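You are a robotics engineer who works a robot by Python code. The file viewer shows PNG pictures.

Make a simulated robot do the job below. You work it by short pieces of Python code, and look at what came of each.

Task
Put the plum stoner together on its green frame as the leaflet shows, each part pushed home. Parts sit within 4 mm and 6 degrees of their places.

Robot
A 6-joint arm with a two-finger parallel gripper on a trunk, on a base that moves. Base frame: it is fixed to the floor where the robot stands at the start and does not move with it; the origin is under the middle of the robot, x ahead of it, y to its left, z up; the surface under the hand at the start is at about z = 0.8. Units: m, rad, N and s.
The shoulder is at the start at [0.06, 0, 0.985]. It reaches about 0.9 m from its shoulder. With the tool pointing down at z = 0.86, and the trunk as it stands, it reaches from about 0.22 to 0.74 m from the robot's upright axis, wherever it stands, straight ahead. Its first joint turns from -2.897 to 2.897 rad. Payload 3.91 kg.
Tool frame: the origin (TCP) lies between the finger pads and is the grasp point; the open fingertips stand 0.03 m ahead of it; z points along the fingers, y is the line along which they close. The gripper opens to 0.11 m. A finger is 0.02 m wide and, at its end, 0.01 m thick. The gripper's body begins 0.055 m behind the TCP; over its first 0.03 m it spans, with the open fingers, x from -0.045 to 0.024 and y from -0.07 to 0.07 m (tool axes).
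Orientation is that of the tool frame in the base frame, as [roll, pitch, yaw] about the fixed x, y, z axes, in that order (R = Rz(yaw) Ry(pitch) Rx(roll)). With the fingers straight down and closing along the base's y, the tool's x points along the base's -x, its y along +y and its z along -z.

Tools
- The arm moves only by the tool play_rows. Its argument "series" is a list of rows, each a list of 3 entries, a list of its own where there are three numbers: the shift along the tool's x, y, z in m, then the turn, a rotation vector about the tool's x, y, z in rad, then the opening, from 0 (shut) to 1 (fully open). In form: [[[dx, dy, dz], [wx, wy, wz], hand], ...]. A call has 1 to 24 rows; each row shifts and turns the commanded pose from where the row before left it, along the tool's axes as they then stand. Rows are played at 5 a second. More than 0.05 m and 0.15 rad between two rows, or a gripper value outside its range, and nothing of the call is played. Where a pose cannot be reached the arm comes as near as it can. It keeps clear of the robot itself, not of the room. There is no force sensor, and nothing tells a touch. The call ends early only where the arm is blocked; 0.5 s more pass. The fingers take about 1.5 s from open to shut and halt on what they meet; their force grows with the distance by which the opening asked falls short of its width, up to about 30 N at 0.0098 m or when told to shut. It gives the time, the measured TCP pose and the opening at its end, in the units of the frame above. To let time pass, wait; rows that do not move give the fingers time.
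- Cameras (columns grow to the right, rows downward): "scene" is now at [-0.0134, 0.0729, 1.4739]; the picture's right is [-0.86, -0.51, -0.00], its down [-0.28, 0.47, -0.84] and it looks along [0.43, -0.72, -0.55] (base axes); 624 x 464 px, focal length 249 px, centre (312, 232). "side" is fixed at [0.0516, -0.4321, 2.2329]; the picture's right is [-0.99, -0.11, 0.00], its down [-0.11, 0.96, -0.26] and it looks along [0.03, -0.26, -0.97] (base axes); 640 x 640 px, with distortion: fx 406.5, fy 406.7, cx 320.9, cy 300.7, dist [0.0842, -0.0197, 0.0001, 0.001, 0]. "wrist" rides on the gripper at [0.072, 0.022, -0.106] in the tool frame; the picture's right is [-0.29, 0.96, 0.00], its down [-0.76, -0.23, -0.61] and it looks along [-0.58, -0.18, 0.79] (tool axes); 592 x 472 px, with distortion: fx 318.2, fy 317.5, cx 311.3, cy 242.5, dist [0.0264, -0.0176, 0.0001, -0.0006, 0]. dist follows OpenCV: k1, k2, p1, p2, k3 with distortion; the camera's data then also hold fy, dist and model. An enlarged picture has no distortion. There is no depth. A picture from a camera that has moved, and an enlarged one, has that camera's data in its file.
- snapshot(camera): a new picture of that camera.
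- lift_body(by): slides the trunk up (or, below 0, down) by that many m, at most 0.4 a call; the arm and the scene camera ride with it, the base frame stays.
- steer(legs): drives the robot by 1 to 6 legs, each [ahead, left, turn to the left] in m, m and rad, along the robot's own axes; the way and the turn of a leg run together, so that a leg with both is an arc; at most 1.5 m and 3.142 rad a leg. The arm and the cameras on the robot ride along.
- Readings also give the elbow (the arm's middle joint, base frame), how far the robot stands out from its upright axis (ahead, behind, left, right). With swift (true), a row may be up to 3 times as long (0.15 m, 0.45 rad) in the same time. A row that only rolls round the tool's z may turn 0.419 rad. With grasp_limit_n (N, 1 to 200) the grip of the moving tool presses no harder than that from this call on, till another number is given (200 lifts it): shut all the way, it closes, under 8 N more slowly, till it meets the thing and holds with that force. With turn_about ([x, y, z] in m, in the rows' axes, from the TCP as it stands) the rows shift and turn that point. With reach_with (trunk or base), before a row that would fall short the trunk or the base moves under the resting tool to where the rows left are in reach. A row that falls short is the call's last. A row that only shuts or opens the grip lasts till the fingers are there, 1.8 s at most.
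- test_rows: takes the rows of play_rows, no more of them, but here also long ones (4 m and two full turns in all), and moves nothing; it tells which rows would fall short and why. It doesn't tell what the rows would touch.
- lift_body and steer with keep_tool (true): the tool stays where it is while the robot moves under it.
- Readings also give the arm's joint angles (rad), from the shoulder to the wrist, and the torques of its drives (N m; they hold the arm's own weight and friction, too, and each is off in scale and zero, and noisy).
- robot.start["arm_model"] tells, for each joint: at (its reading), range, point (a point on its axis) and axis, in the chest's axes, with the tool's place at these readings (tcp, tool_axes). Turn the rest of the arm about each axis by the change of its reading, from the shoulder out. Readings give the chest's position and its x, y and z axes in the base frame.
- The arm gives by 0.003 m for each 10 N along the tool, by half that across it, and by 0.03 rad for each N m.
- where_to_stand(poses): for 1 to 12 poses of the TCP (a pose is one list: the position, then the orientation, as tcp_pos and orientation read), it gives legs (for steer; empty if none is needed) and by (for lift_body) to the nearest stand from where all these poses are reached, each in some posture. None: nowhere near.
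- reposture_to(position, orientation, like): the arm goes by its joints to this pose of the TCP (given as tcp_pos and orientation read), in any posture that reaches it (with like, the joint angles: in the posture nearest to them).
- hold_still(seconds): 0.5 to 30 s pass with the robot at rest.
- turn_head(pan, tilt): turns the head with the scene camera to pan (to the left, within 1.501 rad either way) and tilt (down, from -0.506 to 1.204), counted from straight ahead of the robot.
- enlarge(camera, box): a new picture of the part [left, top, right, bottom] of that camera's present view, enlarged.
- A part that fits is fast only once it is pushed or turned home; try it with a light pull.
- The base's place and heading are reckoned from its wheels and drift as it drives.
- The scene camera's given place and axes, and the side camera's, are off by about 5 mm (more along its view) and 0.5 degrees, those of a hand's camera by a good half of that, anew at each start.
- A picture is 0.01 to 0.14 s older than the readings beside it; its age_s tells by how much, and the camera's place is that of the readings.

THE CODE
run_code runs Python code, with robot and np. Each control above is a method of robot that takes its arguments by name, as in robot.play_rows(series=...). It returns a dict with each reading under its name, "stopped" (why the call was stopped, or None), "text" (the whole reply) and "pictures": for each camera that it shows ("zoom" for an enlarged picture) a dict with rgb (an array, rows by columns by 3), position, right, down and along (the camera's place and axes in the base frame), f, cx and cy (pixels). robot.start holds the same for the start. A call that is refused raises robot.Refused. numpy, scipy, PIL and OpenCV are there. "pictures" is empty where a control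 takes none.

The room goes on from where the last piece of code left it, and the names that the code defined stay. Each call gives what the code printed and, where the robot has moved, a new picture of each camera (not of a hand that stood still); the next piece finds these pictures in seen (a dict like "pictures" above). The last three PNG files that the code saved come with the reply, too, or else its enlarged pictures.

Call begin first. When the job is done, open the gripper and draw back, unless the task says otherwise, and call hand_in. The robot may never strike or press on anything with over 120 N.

Request:
begin()

```text
The code runs in /workdir/runs/start0.
time: 0.0
tcp_pos: [0.127, -0.4531, 1.1247]
orientation: [-3.14, 0.0, 3.141]
opening: 0.1101
joint angles: [1.426, 0.417, 0.0, 1.065, 0.0, 1.662, -1.426]
joint torques: [1.19, -12.78, -0.08, -6.44, -0.03, 0.08, -0.01]
elbow: [0.077, -0.1208, 1.3296]
trunk travel left (down, up): [-0.425, 0.165]
robot x, y, heading: [-0.0014, 0.0001, 0.003]
stands out: [0.296, 0.296, 0.296, 0.523]
chest position: [-0.0, 0.0001, 0.9843]
chest axes: [[1.0, 0.0, 0.0002], [0.0, 1.0, 0.0005], [-0.0002, -0.0005, 1.0]]
head pan, tilt: [-1.037, 0.581]
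at 0 s; pictures: scene, wrist, side
```

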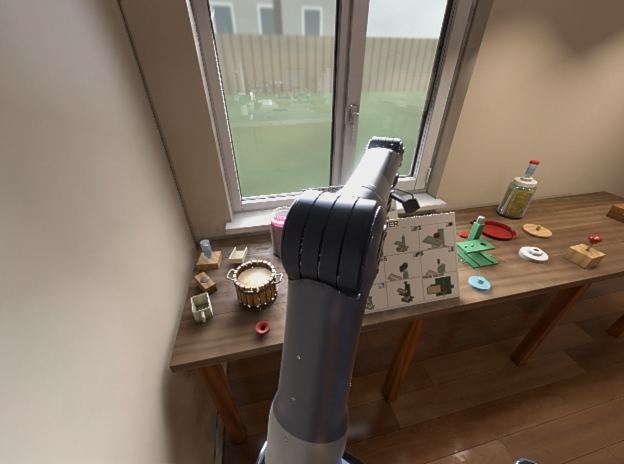

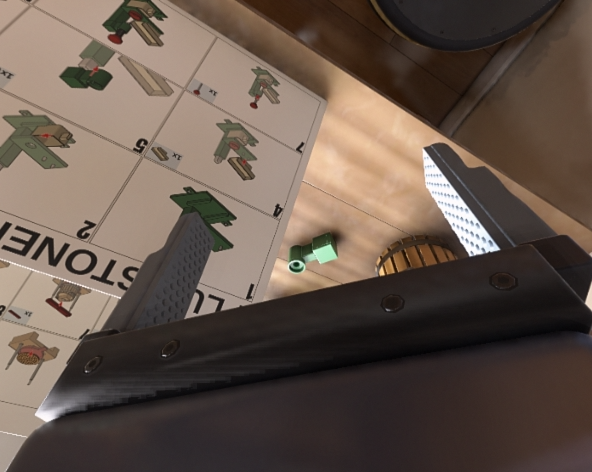

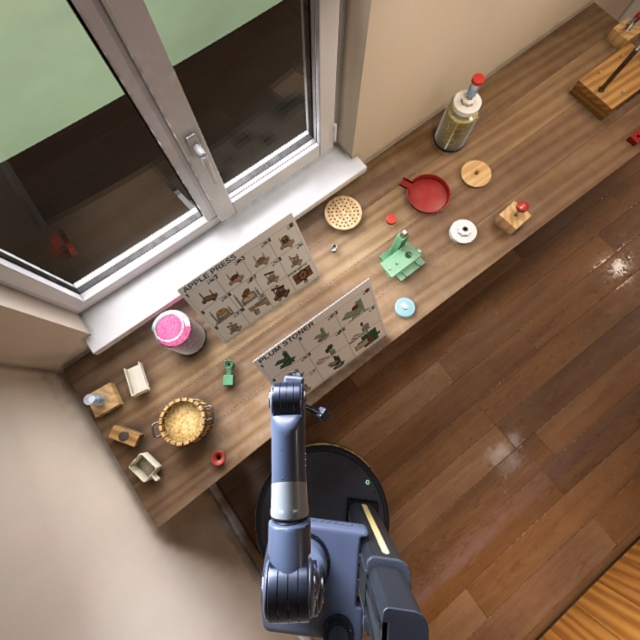

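```python
import numpy as np
from PIL import Image
print(robot.start.keys())
print(robot.start['arm_model'])
r=robot.enlarge(camera='side',box=[240,265,400,405]); print(r['text']); Image.fromarray(r['pictures']['zoom']['rgb']).save('a.png')
r=robot.enlarge(camera='side',box=[70,340,250,500]); Image.fromarray(r['pictures']['zoom']['rgb']).save('b.png')
r=robot.enlarge(camera='side',box=[310,150,550,330]); Image.fromarray(r['pictures']['zoom']['rgb']).save('c.png')
print({k:v for k,v in r['pictures']['zoom'].items() if k!='rgb'})
```

```text
dict_keys(['stopped', 'text', 'time', 'tcp_pos', 'orientation', 'opening', 'joint angles', 'joint torques', 'elbow', 'trunk travel left (down, up)', 'robot x, y, heading', 'stands out', 'chest position', 'chest axes', 'head pan, tilt', 'pictures', 'arm_model'])
{'at': [1.42541, 0.41661, 0.0, 1.06413, -0.00017, 1.66086, -1.42558], 'range': [[-2.86234, 2.86234], [-1.46608, 2.05949], [0.0, 0.0], [0.03491, 2.6529], [-2.86234, 2.86234], [-2.00713, 2.00713], [-3.00197, 3.00197]], 'point': [[0.0601, 0.0004, -0.1655], [0.0602, 0.0005, 0.0002], [0.0666, -0.0432, 0.1], [0.0776, -0.1179, 0.3452], [0.0935, -0.2265, 0.3251], [0.1264, -0.4517, 0.3458], [0.1264, -0.4517, 0.2758]], 'axis': [[-0.0002, -0.0005, -1.0], [0.9895, 0.1448, -0.0002], [0.0, 0.0, 0.0], [0.9895, 0.1448, -0.0002], [0.1442, -0.9854, 0.0905], [0.9895, 0.1448, -0.0003], [-0.0002, -0.0006, -1.0]], 'slides': [False, False, False, False, False, False, False], 'tcp': [0.1264, -0.4518, 0.1408], 'tool_axes': [[-1.0, 0.0, 0.0002], [0.0, 1.0, -0.0006], [-0.0002, -0.0006, -1.0]]}
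4.01 times; it has an f, cx and cy of its own
{'position': array([ 0.0516, -0.4321,  2.2329]), 'right': array([-0.9938, -0.111 ,  0.    ]), 'down': array([-0.1072,  0.9599, -0.2592]), 'along': array([ 0.0288, -0.2576, -0.9658]), 'f': 1110.7, 'cx': 29.6, 'cy': 483.5, 'age_s': 0.086}
at 0 s; pictures: a.png, b.png, c.png
```

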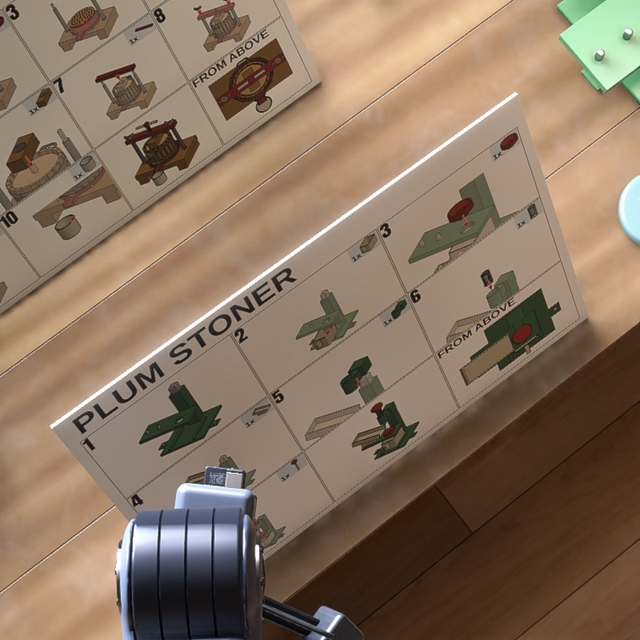

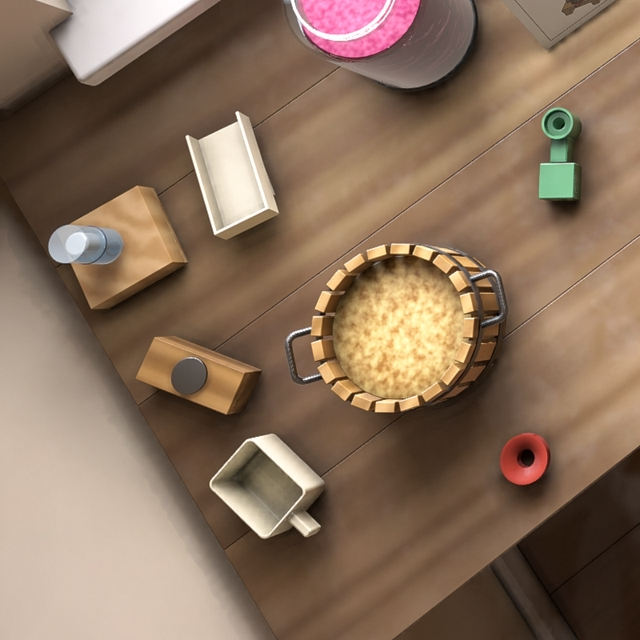

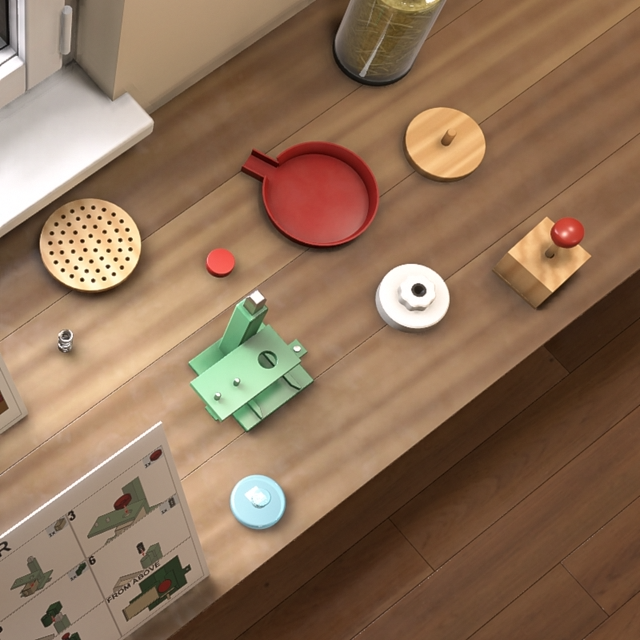

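```python
def zoom(cam,box,name=None):
    r=robot.enlarge(camera=cam,box=[int(b) for b in box]); p=r['pictures']['zoom']
    if name: Image.fromarray(p['rgb']).save(name)
    return p
zoom('scene',[360,205,470,315],'a.png')
p=zoom('wrist',[0,0,330,330]); Image.fromarray(p['rgb']).rotate(180).save('b.png')
zoom('scene',[440,190,620,320],'c.png')
```

```text
at 0 s; pictures: a.png, b.png, c.png
```

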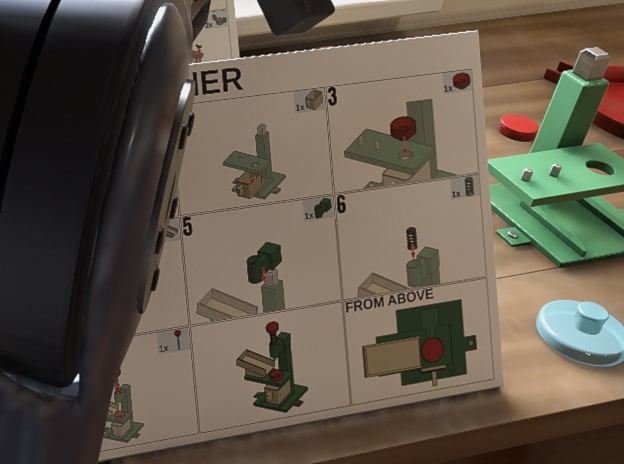

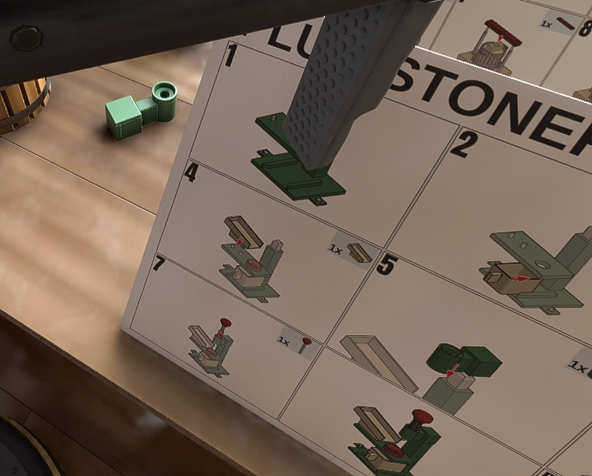

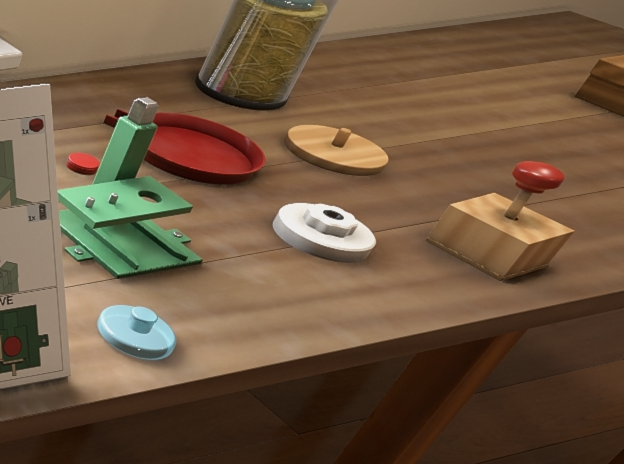

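```python
import cv2
from scipy.spatial.transform import Rotation as Rot
np.set_printoptions(precision=4,suppress=True,linewidth=150)
def ray(p,u,v):
    if 'dist' in p and p['dist'] is not None:
        K=np.array([[p['f'],0,p['cx']],[0,p.get('fy',p['f']),p['cy']],[0,0,1.]])
        x,y=cv2.undistortPoints(np.array([[[u,v]]],float),K,np.array(p['dist'],float))[0,0]
    else:
        x=(u-p['cx'])/p['f']; y=(v-p['cy'])/p.get('fy',p['f'])
    d=x*np.array(p['right'])+y*np.array(p['down'])+np.array(p['along'])
    return np.array(p['position']),d/np.linalg.norm(d)
def onz(p,u,v,z):
    o,d=ray(p,u,v); return o+d*(z-o[2])/d[2]
def proj(p,X):
    X=np.atleast_2d(X)-np.array(p['position'])
    c=np.stack([X@p['right'],X@p['down'],X@p['along']],1)
    K=np.array([[p['f'],0,p['cx']],[0,p.get('fy',p['f']),p['cy']],[0,0,1.]])
    dist=np.array(p['dist'],float) if p.get('dist') is not None else np.zeros(5)
    return cv2.projectPoints(c,np.zeros(3),np.zeros(3),K,dist)[0][:,0]
def tri(obs):
    A=np.zeros((3,3));b=np.zeros(3);rs=[]
    for p,u,v in obs:
        o,d=ray(p,u,v);M=np.eye(3)-np.outer(d,d);A+=M;b+=M@o;rs.append((o,M))
    X=np.linalg.solve(A,b)
    return X,np.array([np.linalg.norm(M@(X-o)) for o,M in rs])
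S0=robot.start['pictures']
for k in S0: print(k,{a:b for a,b in S0[k].items() if a!='rgb'})
sd=S0['side'];sc=S0['scene']
print('corner',tri([(sd,158,527),(sc,170,368)]))
print('blue lid',tri([(sd,405,307),(sc,480,284)]))
print('red cup',tri([(sd,218,458),(sc,263,327)]))
print('knob',tri([(sd,522,206),(sc,594,238)]))
for n,(u,v) in dict(corner=(158,527),edge=(640,143),backc=(64,372),frame=(402,262),spring=(334,248),cup=(218,458),head=(229,373),chute=(137,378),bin=(145,467),plunger=(515,216),reddisc=(391,218),leafR=(387,346)).items():
    print(n,onz(sd,u,v,0.8))
```

```text
scene {'position': array([-0.0134,  0.0729,  1.4739]), 'right': array([-0.8609, -0.5087, -0.0004]), 'down': array([-0.2788,  0.4725, -0.836 ]), 'along': array([ 0.4255, -0.7197, -0.5487]), 'f': 248.9, 'cx': 312.0, 'cy': 232.0, 'age_s': 0.046}
wrist {'position': array([ 0.0536, -0.4312,  1.232 ]), 'right': array([0.2889, 0.9574, 0.0008]), 'down': array([ 0.7599, -0.2299,  0.6079]), 'along': array([ 0.5822, -0.1749, -0.794 ]), 'f': 318.2, 'cx': 311.3, 'cy': 242.5, 'fy': 317.5, 'dist': array([ 0.0264, -0.0176,  0.0001, -0.0006,  0.    ]), 'model': 'radial', 'age_s': 0.032}
side {'position': array([ 0.0516, -0.4321,  2.2329]), 'right': array([-0.9938, -0.111 ,  0.    ]), 'down': array([-0.1072,  0.9599, -0.2592]), 'along': array([ 0.0288, -0.2576, -0.9658]), 'f': 406.5, 'cx': 320.9, 'cy': 300.7, 'fy': 406.7, 'dist': array([ 0.0842, -0.0197,  0.0001,  0.001 ,  0.    ]), 'model': 'radial', 'age_s': 0.086}
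corner (array([ 0.514 , -0.0407,  0.7875]), array([0.0058, 0.0058]))
blue lid (array([-0.2115, -0.8244,  0.8005]), array([0.0008, 0.0008]))
red cup (array([ 0.3592, -0.2553,  0.8219]), array([0.0055, 0.0055]))
knob (array([-0.5702, -1.2068,  0.9071]), array([0.0023, 0.0023]))
corner [ 0.5145 -0.0397  0.8   ]
edge [-1.0578 -1.5765  0.8   ]
backc [ 0.9325 -0.4691  0.8   ]
frame [-0.1895 -0.9963  0.8   ]
spring [ 0.0681 -1.0244  0.8   ]
cup [ 0.369  -0.2498  0.8   ]
head [ 0.3819 -0.5215  0.8   ]
chute [ 0.6885 -0.473   0.8   ]
bin [ 0.5954 -0.2015  0.8   ]
plunger [-0.5976 -1.225   0.8   ]
reddisc [-0.1363 -1.1704  0.8   ]
leafR [-0.156  -0.6757  0.8   ]
at 0 s; pictures: none, as the robot has not moved
```

```python
print('leaf top right',tri([(sd,369,279),(sc,454,211)]))
print('leaf bot right',tri([(sd,387,346),(sc,458,297)]))
st=dict(robot.start)
HAND=[1.0]
def upd(r):
    for k in r:
        if k not in('pictures',): st[k]=r[k]
    if r.get('stopped'): print('STOPPED:',r['stopped'], '|', r['text'][:600])
    return r
def pose():
    return np.array(st['tcp_pos']),Rot.from_euler('xyz',st['orientation']).as_matrix()
def mkrows(p0,R0,p1,R1,hand,step=0.04,rstep=0.12,nmin=1):
    rv=Rot.from_matrix(R0.T@R1).as_rotvec()
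    n=max(nmin,int(np.ceil(np.linalg.norm(p1-p0)/step)),int(np.ceil(np.linalg.norm(rv)/rstep)))
    rows=[];R=R0.copy();dR=Rot.from_rotvec(rv/n).as_matrix()
    for i in range(n):
        rows.append([(R.T@((p1-p0)/n)).tolist(),(rv/n).tolist(),float(hand)])
        R=R@dR
    return rows
def play(rows,**kw):
    r=None
    for i in range(0,len(rows),24):
        r=upd(robot.play_rows(series=rows[i:i+24],**kw))
        if r.get('stopped'): break
    return r
def goto(p1=None,R1=None,hand=None,step=0.04,rstep=0.12,**kw):
    p0,R0=pose()
    if p1 is None:p1=p0
    if R1 is None:R1=R0
    if hand is not None: HAND[0]=hand
    r=play(mkrows(p0,R0,np.array(p1,float),R1,HAND[0],step,rstep),**kw)
    p,R=pose()
    print('at',p,'err mm',(p-p1)*1000,'rot err',np.degrees(Rot.from_matrix(R@R1.T).as_rotvec()),'open',st['opening'])
    return r
def Rz(a): return Rot.from_euler('z',a).as_matrix()
Rdown=np.diag([-1.,1,-1])
r=goto([0.127,-0.453,1.22])
r=goto([0.40,-0.22,1.22],Rz(0.8)@pose()[1])
print(r['text'])
```

```text
leaf top right (array([-0.0499, -0.8274,  1.0637]), array([0.0003, 0.0003]))
leaf bot right (array([-0.1451, -0.6694,  0.8378]), array([0.0054, 0.0054]))
at [ 0.1245 -0.4525  1.2212] err mm [-2.5  0.5  1.2] rot err [ 0.1252 -0.0001 -0.    ] open 0.1101
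at [ 0.4022 -0.2181  1.2193] err mm [ 2.2  1.9 -0.7] rot err [-0.3736  0.1092 -0.1034] open 0.1101
time: 4.0
tcp_pos: [0.4022, -0.2181, 1.2193]
orientation: [-3.139, -0.006, -2.344]
opening: 0.1101
joint angles: [0.565, 0.298, 0.0, 0.934, -0.005, 1.908, -1.363]
joint torques: [1.84, -11.61, -0.46, -6.1, -0.07, 0.02, 0.01]
elbow: [0.1238, -0.041, 1.3419]
joints allow a turn about the tool's z of: [4.363, -1.571]
trunk travel left (down, up): [-0.425, 0.165]
robot x, y, heading: [-0.0014, 0.0001, 0.003]
stands out: [0.46, 0.296, 0.296, 0.296]
chest position: [0.001, -0.0006, 0.9838]
chest axes: [[1.0, 0.0, -0.0004], [0.0, 1.0, 0.0], [0.0004, 0.0, 1.0]]
head pan, tilt: [-1.037, 0.581]
at 4 s; pictures: scene, wrist, side
```

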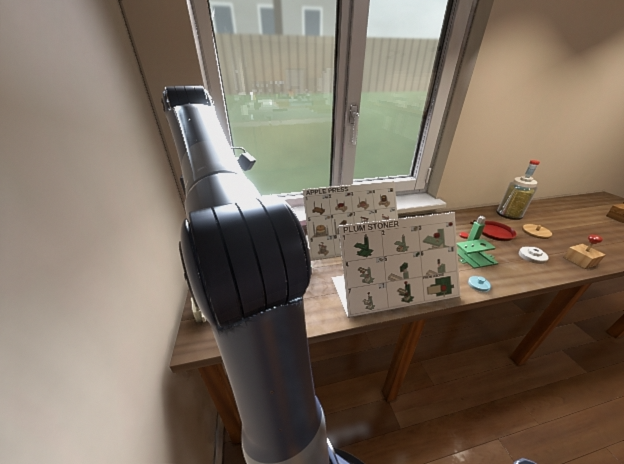

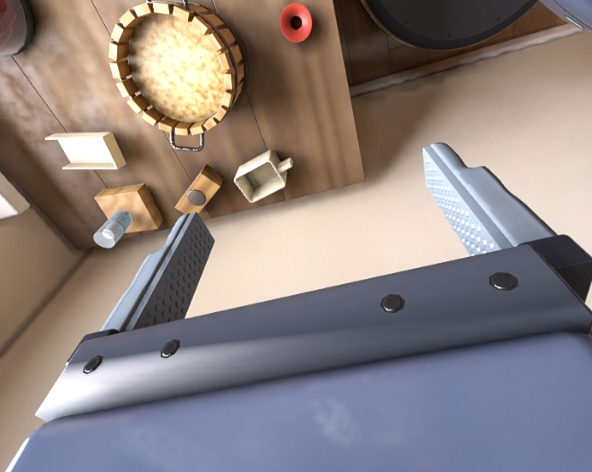

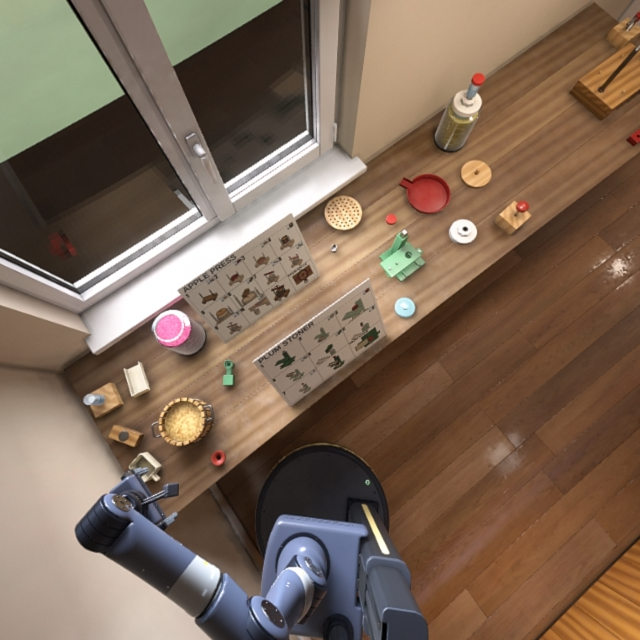

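```python
zoom('scene',[335,208,465,320],'a.png')
zoom('wrist',[200,130,320,226],'b.png')
zoom('wrist',[30,100,150,196],'c.png')
```

```text
at 4 s; pictures: a.png, b.png, c.png
```

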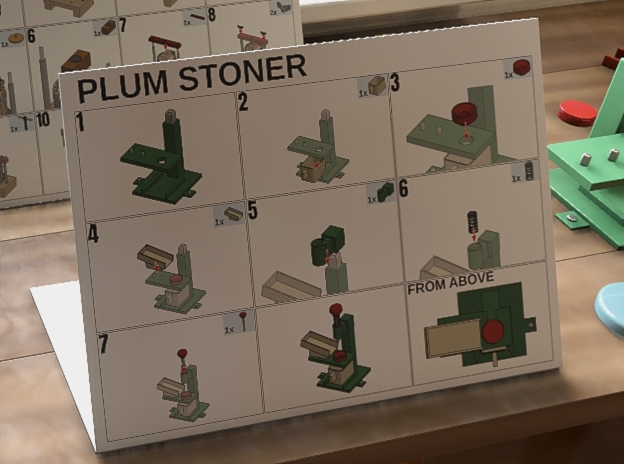

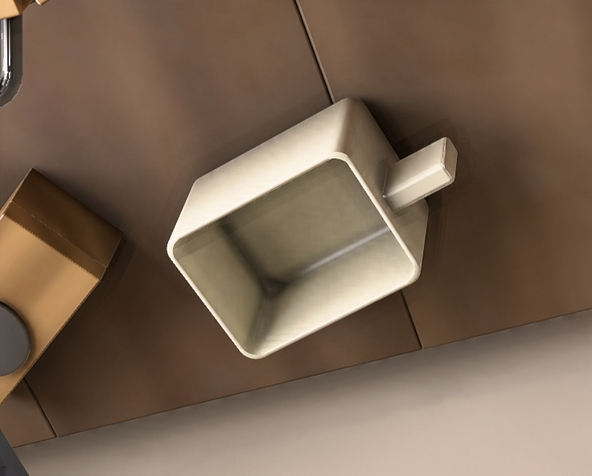

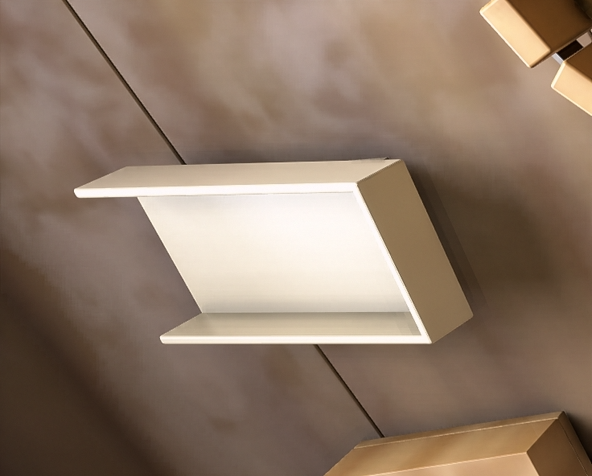

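```python
TH=-0.796
RT=Rz(TH)   # table frame -> base frame ; (a,l,z)
def W(a,l,z): return RT@np.array([a,l,z])
def T(X): return RT.T@np.array(X)
def base(): 
    x,y,h=st['robot x, y, heading']; t=T([x,y,0]); return np.array([t[0],t[1],h-TH])
def drive(a,l,h=0.0):
    b=base(); d=Rz(-b[2])@np.array([a-b[0],l-b[1],0]); legs=[]
    if abs(h-b[2])>0.02:
        legs.append([0,0,h-b[2]]); d=Rz(-h)@np.array([a-b[0],l-b[1],0])
    legs.append([float(d[0]),float(d[1]),0])
    r=upd(robot.steer(legs=legs)); print('base',base(),'tcp',T(st['tcp_pos'])); return r
r=upd(robot.steer(legs=[[-0.07,-0.07,0]])); print(base())
r=drive(-0.1,-0.4)
r=upd(robot.turn_head(pan=0,tilt=0.75))
print(r['text'])
```

```text
[ 0.0017 -0.0977  0.794 ]
base [-0.1029 -0.3989  0.001 ] tcp [ 0.2998 -0.6175  1.2192]
time: 11.5
tcp_pos: [-0.2319, -0.6464, 1.2191]
orientation: [-3.141, -0.006, 3.141]
opening: 0.1101
joint angles: [0.567, 0.3, 0.0, 0.934, -0.005, 1.908, -1.365]
joint torques: [1.25, -10.57, -0.34, -6.15, -0.12, 0.01, -0.07]
elbow: [-0.2964, -0.3265, 1.3426]
trunk travel left (down, up): [-0.425, 0.165]
robot x, y, heading: [-0.3569, -0.2055, -0.795]
stands out: [0.46, 0.296, 0.296, 0.296]
chest position: [-0.356, -0.2063, 0.9843]
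chest axes: [[0.699, -0.7152, -0.0004], [0.7152, 0.699, 0.0], [0.0003, -0.0003, 1.0]]
head pan, tilt: [0.0, 0.75]
at 11 s; pictures: scene, wrist, side
```

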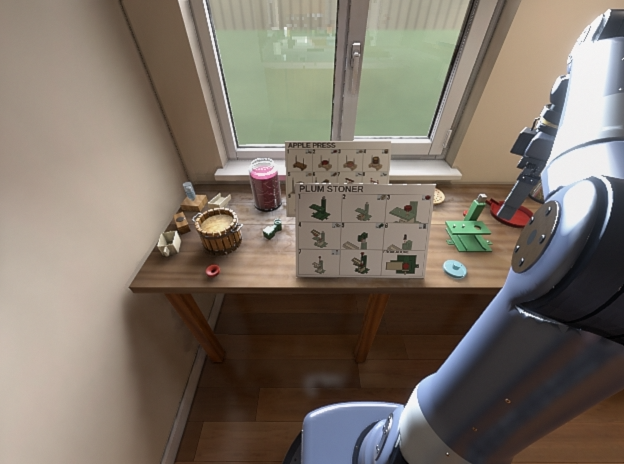

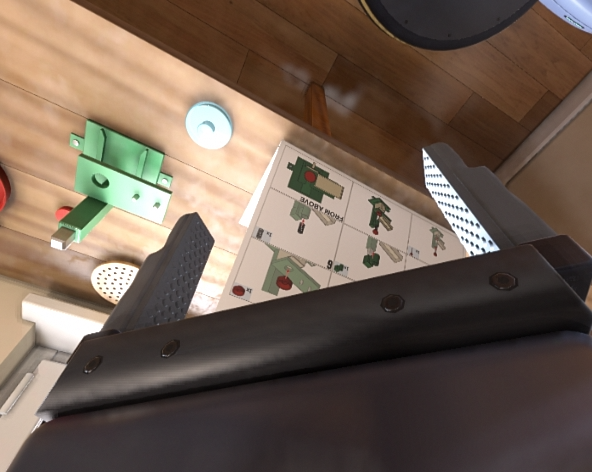

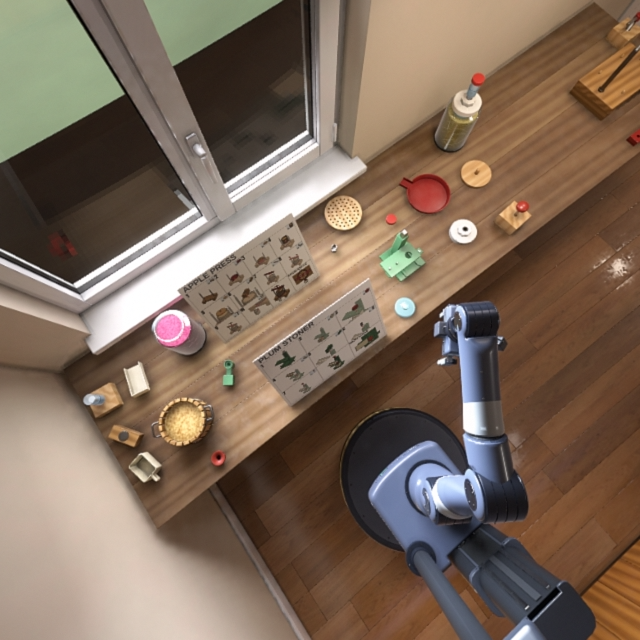

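```python
def Ry(a): return Rot.from_euler('y',a).as_matrix()
def Rx(a): return Rot.from_euler('x',a).as_matrix()
def ori(yaw=0,tilt=0,roll=0):  # degrees, table frame; tilt>0: fingers point forward
    return RT@Rz(np.radians(yaw))@Ry(-np.radians(tilt))@Rdown@Rz(np.radians(roll))
def test(p1,R1):
    p0,R0=pose(); rv=Rot.from_matrix(R0.T@R1).as_rotvec()
    r=robot.test_rows(series=[[(R0.T@(p1-p0)).tolist(),rv.tolist(),HAND[0]]]); print(r['text']); return r
def snap(c='wrist',name=None):
    p=robot.snapshot(camera=c)['pictures'][c]
    if name: Image.fromarray(p['rgb']).save(name)
    return p
test(W(0.34,-0.41,1.07),ori(0,35))
goto(W(0.32,-0.43,1.15),ori(0,25))
goto(W(0.34,-0.43,1.07),ori(0,35))
print(st['joint angles'])
```

```text
every row is in reach
at [-0.0838 -0.5286  1.1504] err mm [-0.4003  0.8757  0.4   ] rot err [-0.2442 -0.0512  0.0749] open 0.1101
at [-0.0692 -0.5454  1.0709] err mm [ 0.2083 -1.6331  0.9   ] rot err [ 0.3915  0.0795 -0.2274] open 0.1101
[0.12, -0.056, 0.0, 1.862, 0.105, 0.737, -0.173]
at 15 s; pictures: scene, wrist, side
```

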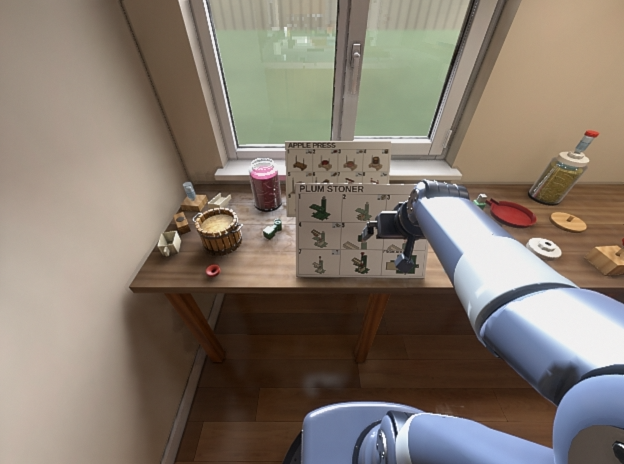

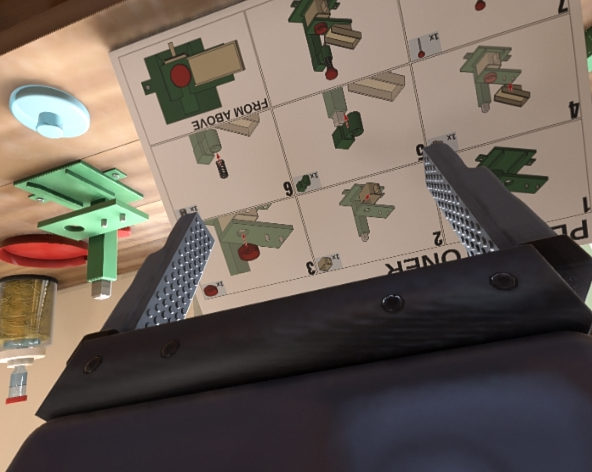

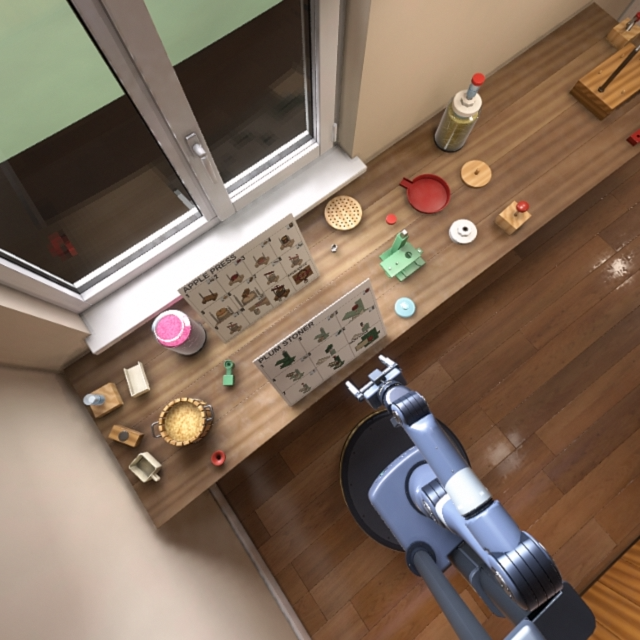

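```python
def zr(box,rot=180):
    p=zoom('wrist',box); return Image.fromarray(p['rgb']).rotate(rot)
def tile(ims,name,cols=2):
    w=max(i.width for i in ims);h=max(i.height for i in ims);rows=(len(ims)+cols-1)//cols
    o=Image.new('RGB',(w*cols,h*rows))
    for k,i in enumerate(ims): o.paste(i,((k%cols)*w,(k//cols)*h))
    o.save(name)
tile([zr([310,170,430,266]),zr([195,200,315,296]),zr([440,30,560,126]),zr([295,65,415,161])],'a.png')
tile([zr([165,100,285,196]),zr([135,25,255,121]),zr([270,0,390,96]),zr([0,150,190,302])],'b.png')
```

```text
at 15 s; pictures: a.png, b.png
```

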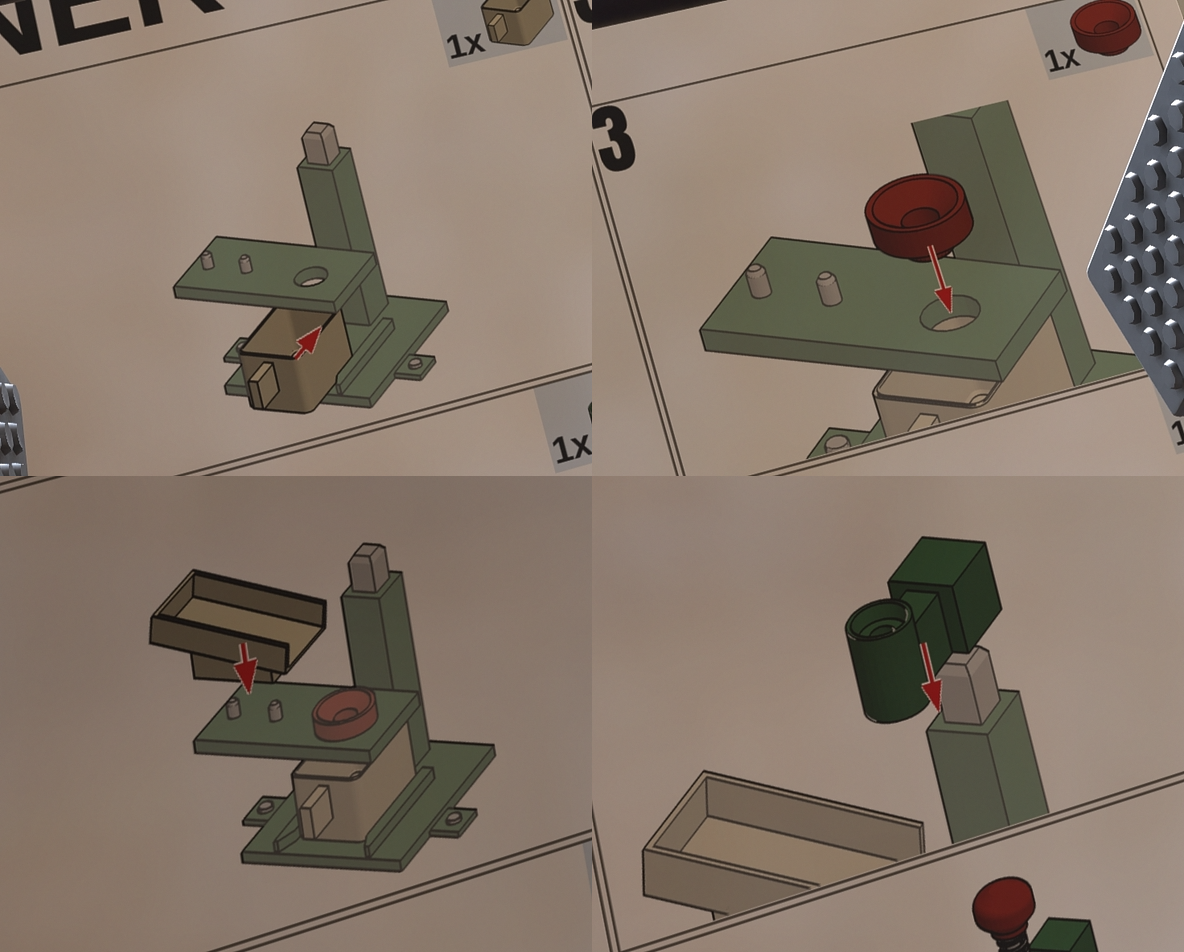

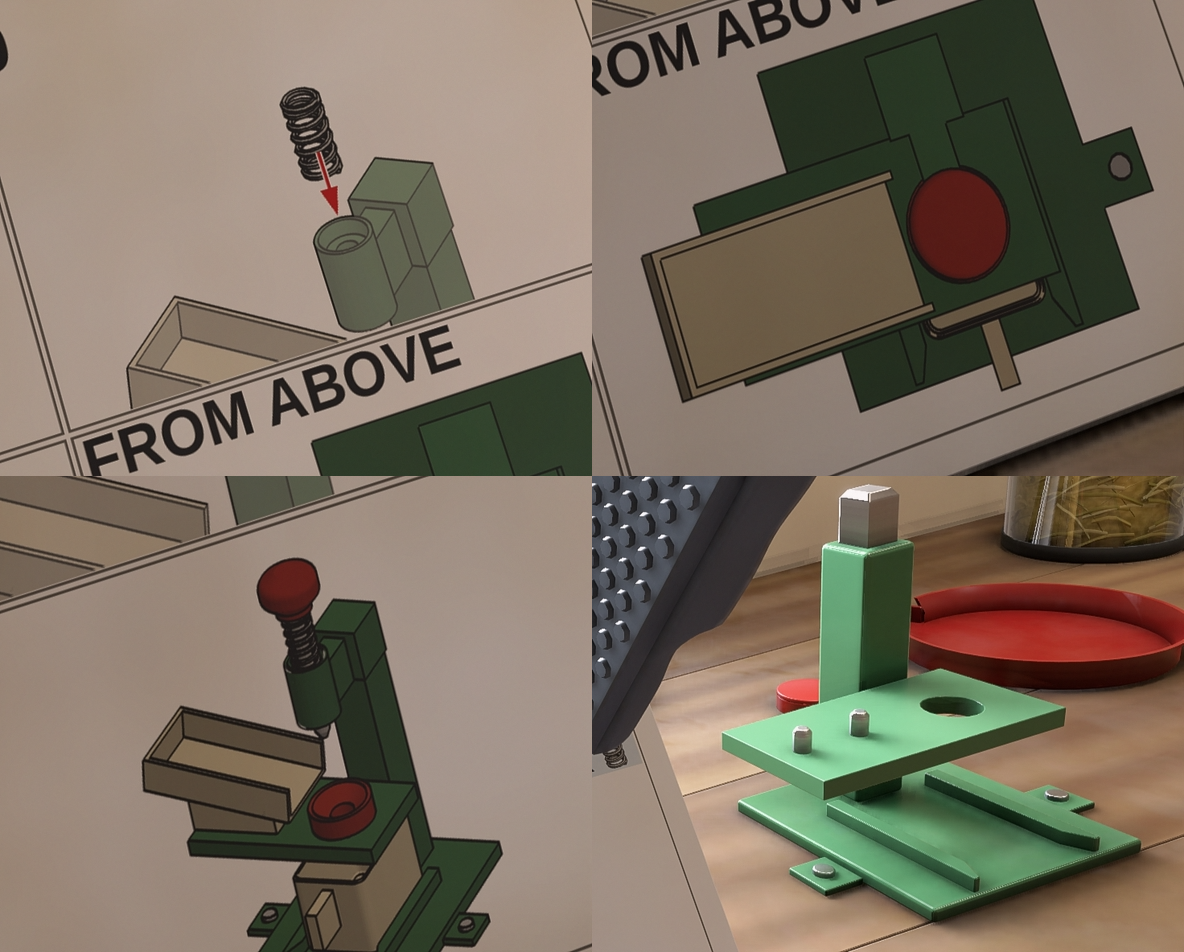

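```python
goto(W(0.30,-0.33,1.04),ori(0,28))
p=snap('wrist','a.png')
```

```text
at [-0.0254 -0.4443  1.0391] err mm [ 0.5348  0.9273 -0.9   ] rot err [-0.3145 -0.1954 -0.0198] open 0.1101
at 16 s; pictures: scene, wrist, side, a.png
```

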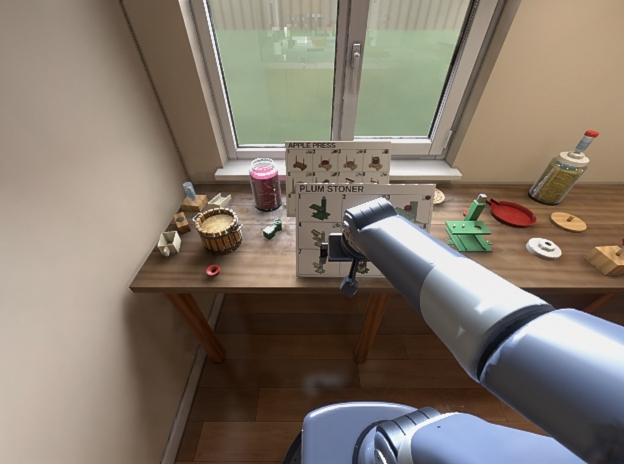

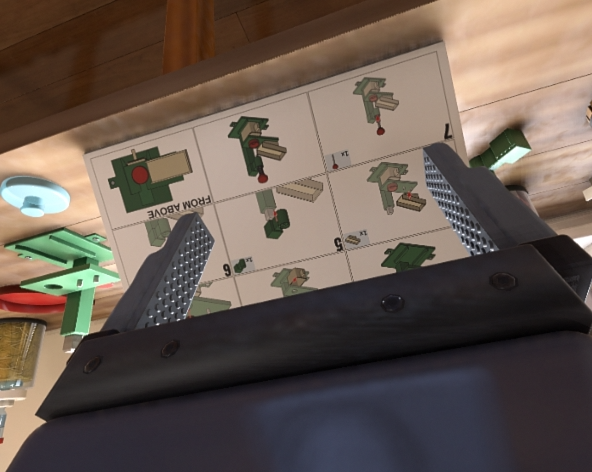

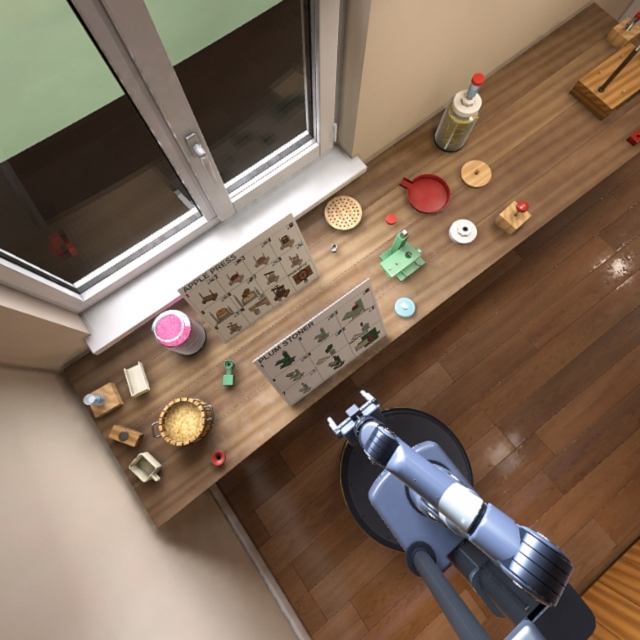

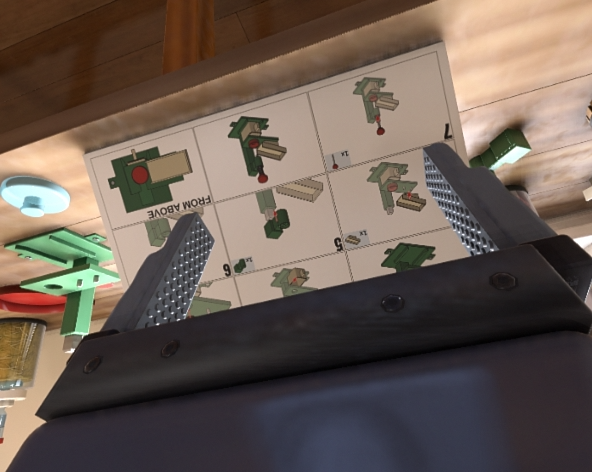

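```python
tile([zr([325,65,425,145]),zr([200,108,300,188]),zr([345,150,445,230]),zr([100,135,210,223])],'a.png')
goto(W(0.30,-0.40,1.18),ori(0,0))
drive(0.0,-0.83)
print(st['joint angles'],st['stands out'])
```

```text
at [-0.0755 -0.4949  1.1804] err mm [ 0.4542 -0.7027  0.4   ] rot err [0.1865 0.0555 0.3097] open 0.1101
base [ 0.0005 -0.8343  0.    ] tcp [ 0.402  -0.833   1.1797]
[0.002, 0.103, 0.0, 1.274, 0.0, 1.766, -0.007] [0.448, 0.296, 0.296, 0.296]
at 20 s; pictures: scene, wrist, side, a.png
```

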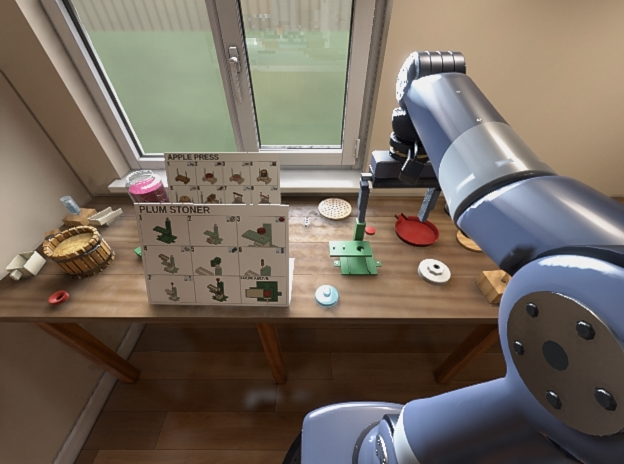

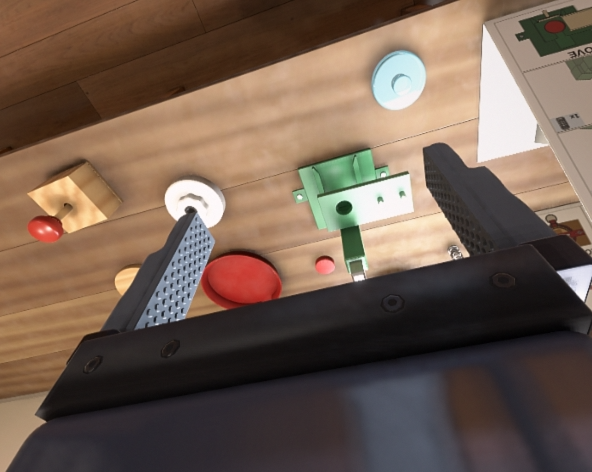

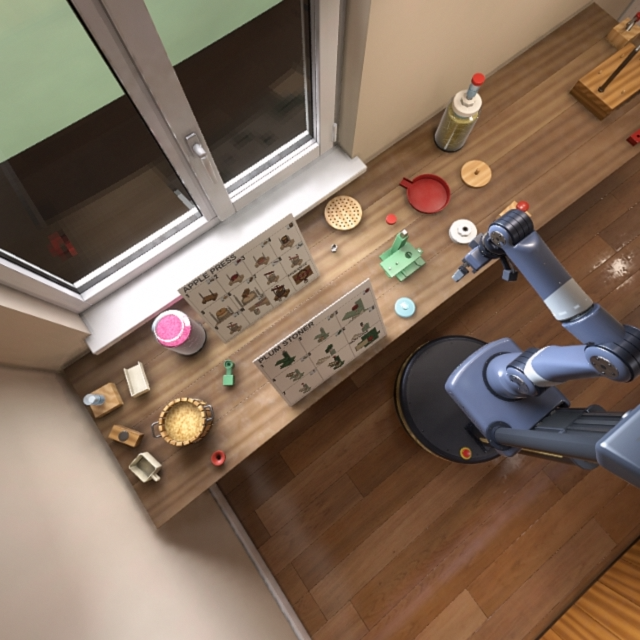

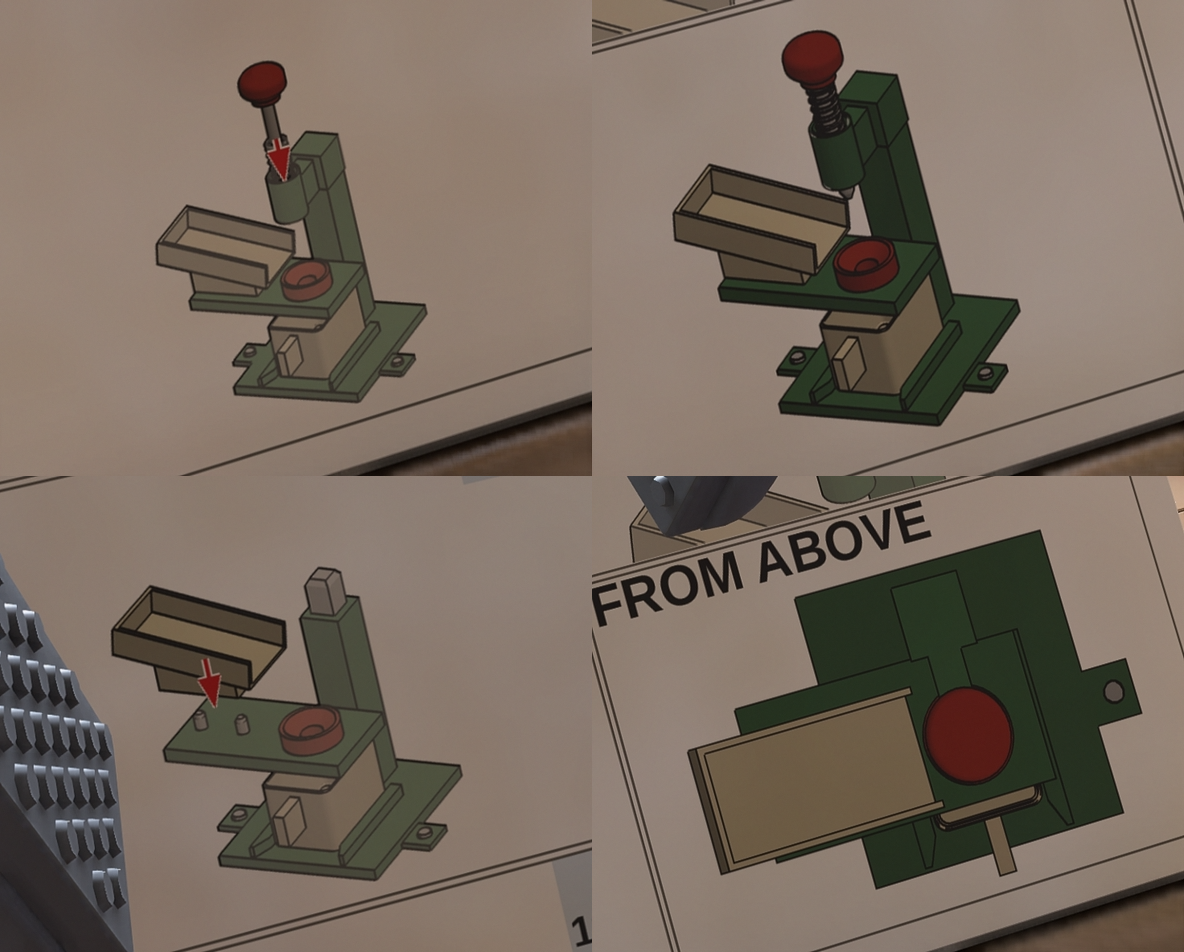

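```python
CAM=np.array([0.072,0.022,-0.106]); DV=np.array([-0.303,-0.068,0.95])
V={}
def lookpos(X,R,dist): return np.array(X)-R@(CAM+DV*dist)
def zoom_at(X,rad,name=None,cam='wrist',key=None):
    p=snap(cam); uv=proj(p,X)[0]; d=np.linalg.norm(np.array(X)-p['position']); h=rad*p['f']/d
    H,Wd=p['rgb'].shape[:2]; w=h*Wd/H
    x0=np.clip(uv[0]-w,0,max(0,Wd-2*w)); y0=np.clip(uv[1]-h,0,max(0,H-2*h))
    z=zoom(cam,[x0,y0,min(Wd,x0+2*w),min(H,y0+2*h)],name)
    z['tp'],z['tR']=pose(); z['cam']=cam
    if key: V[key]=z
    return z
def big(z,name,s=2,grid=True):
    im=cv2.resize(z['rgb'],None,fx=s,fy=s,interpolation=cv2.INTER_CUBIC)
    Image.fromarray(im).save(name)
F0=W(0.58,-0.82,0.87)
for k,(yaw,tilt,dist) in enumerate([(0,0,0.33),(-70,0,0.33),(70,0,0.33)]):
    R=ori(yaw,tilt); P=lookpos(F0,R,dist); print(T(P))
    goto(P,R); z=zoom_at(F0,0.11,key='f%d'%k); big(z,'v%d.png'%k)
```

```text
[ 0.552  -0.8196  1.0775]
at [-0.2001 -0.9687  1.0795] err mm [-0.6423 -0.9137  2.    ] rot err [-0.2676 -0.0545  0.1376] open 0.1101
[ 0.5708 -0.7935  1.0775]
at [-0.1661 -0.9628  1.0748] err mm [ 1.597   0.2441 -2.7   ] rot err [ 0.5752  0.2689 -0.3342] open 0.1101
[ 0.57   -0.8462  1.0775]
at [-0.2083 -0.9996  1.0765] err mm [-2.4356 -0.3465 -1.    ] rot err [ 0.1109 -0.3272 -0.0653] open 0.1101
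at 30 s; pictures: scene, wrist, side, v0.png, v1.png, v2.png
```

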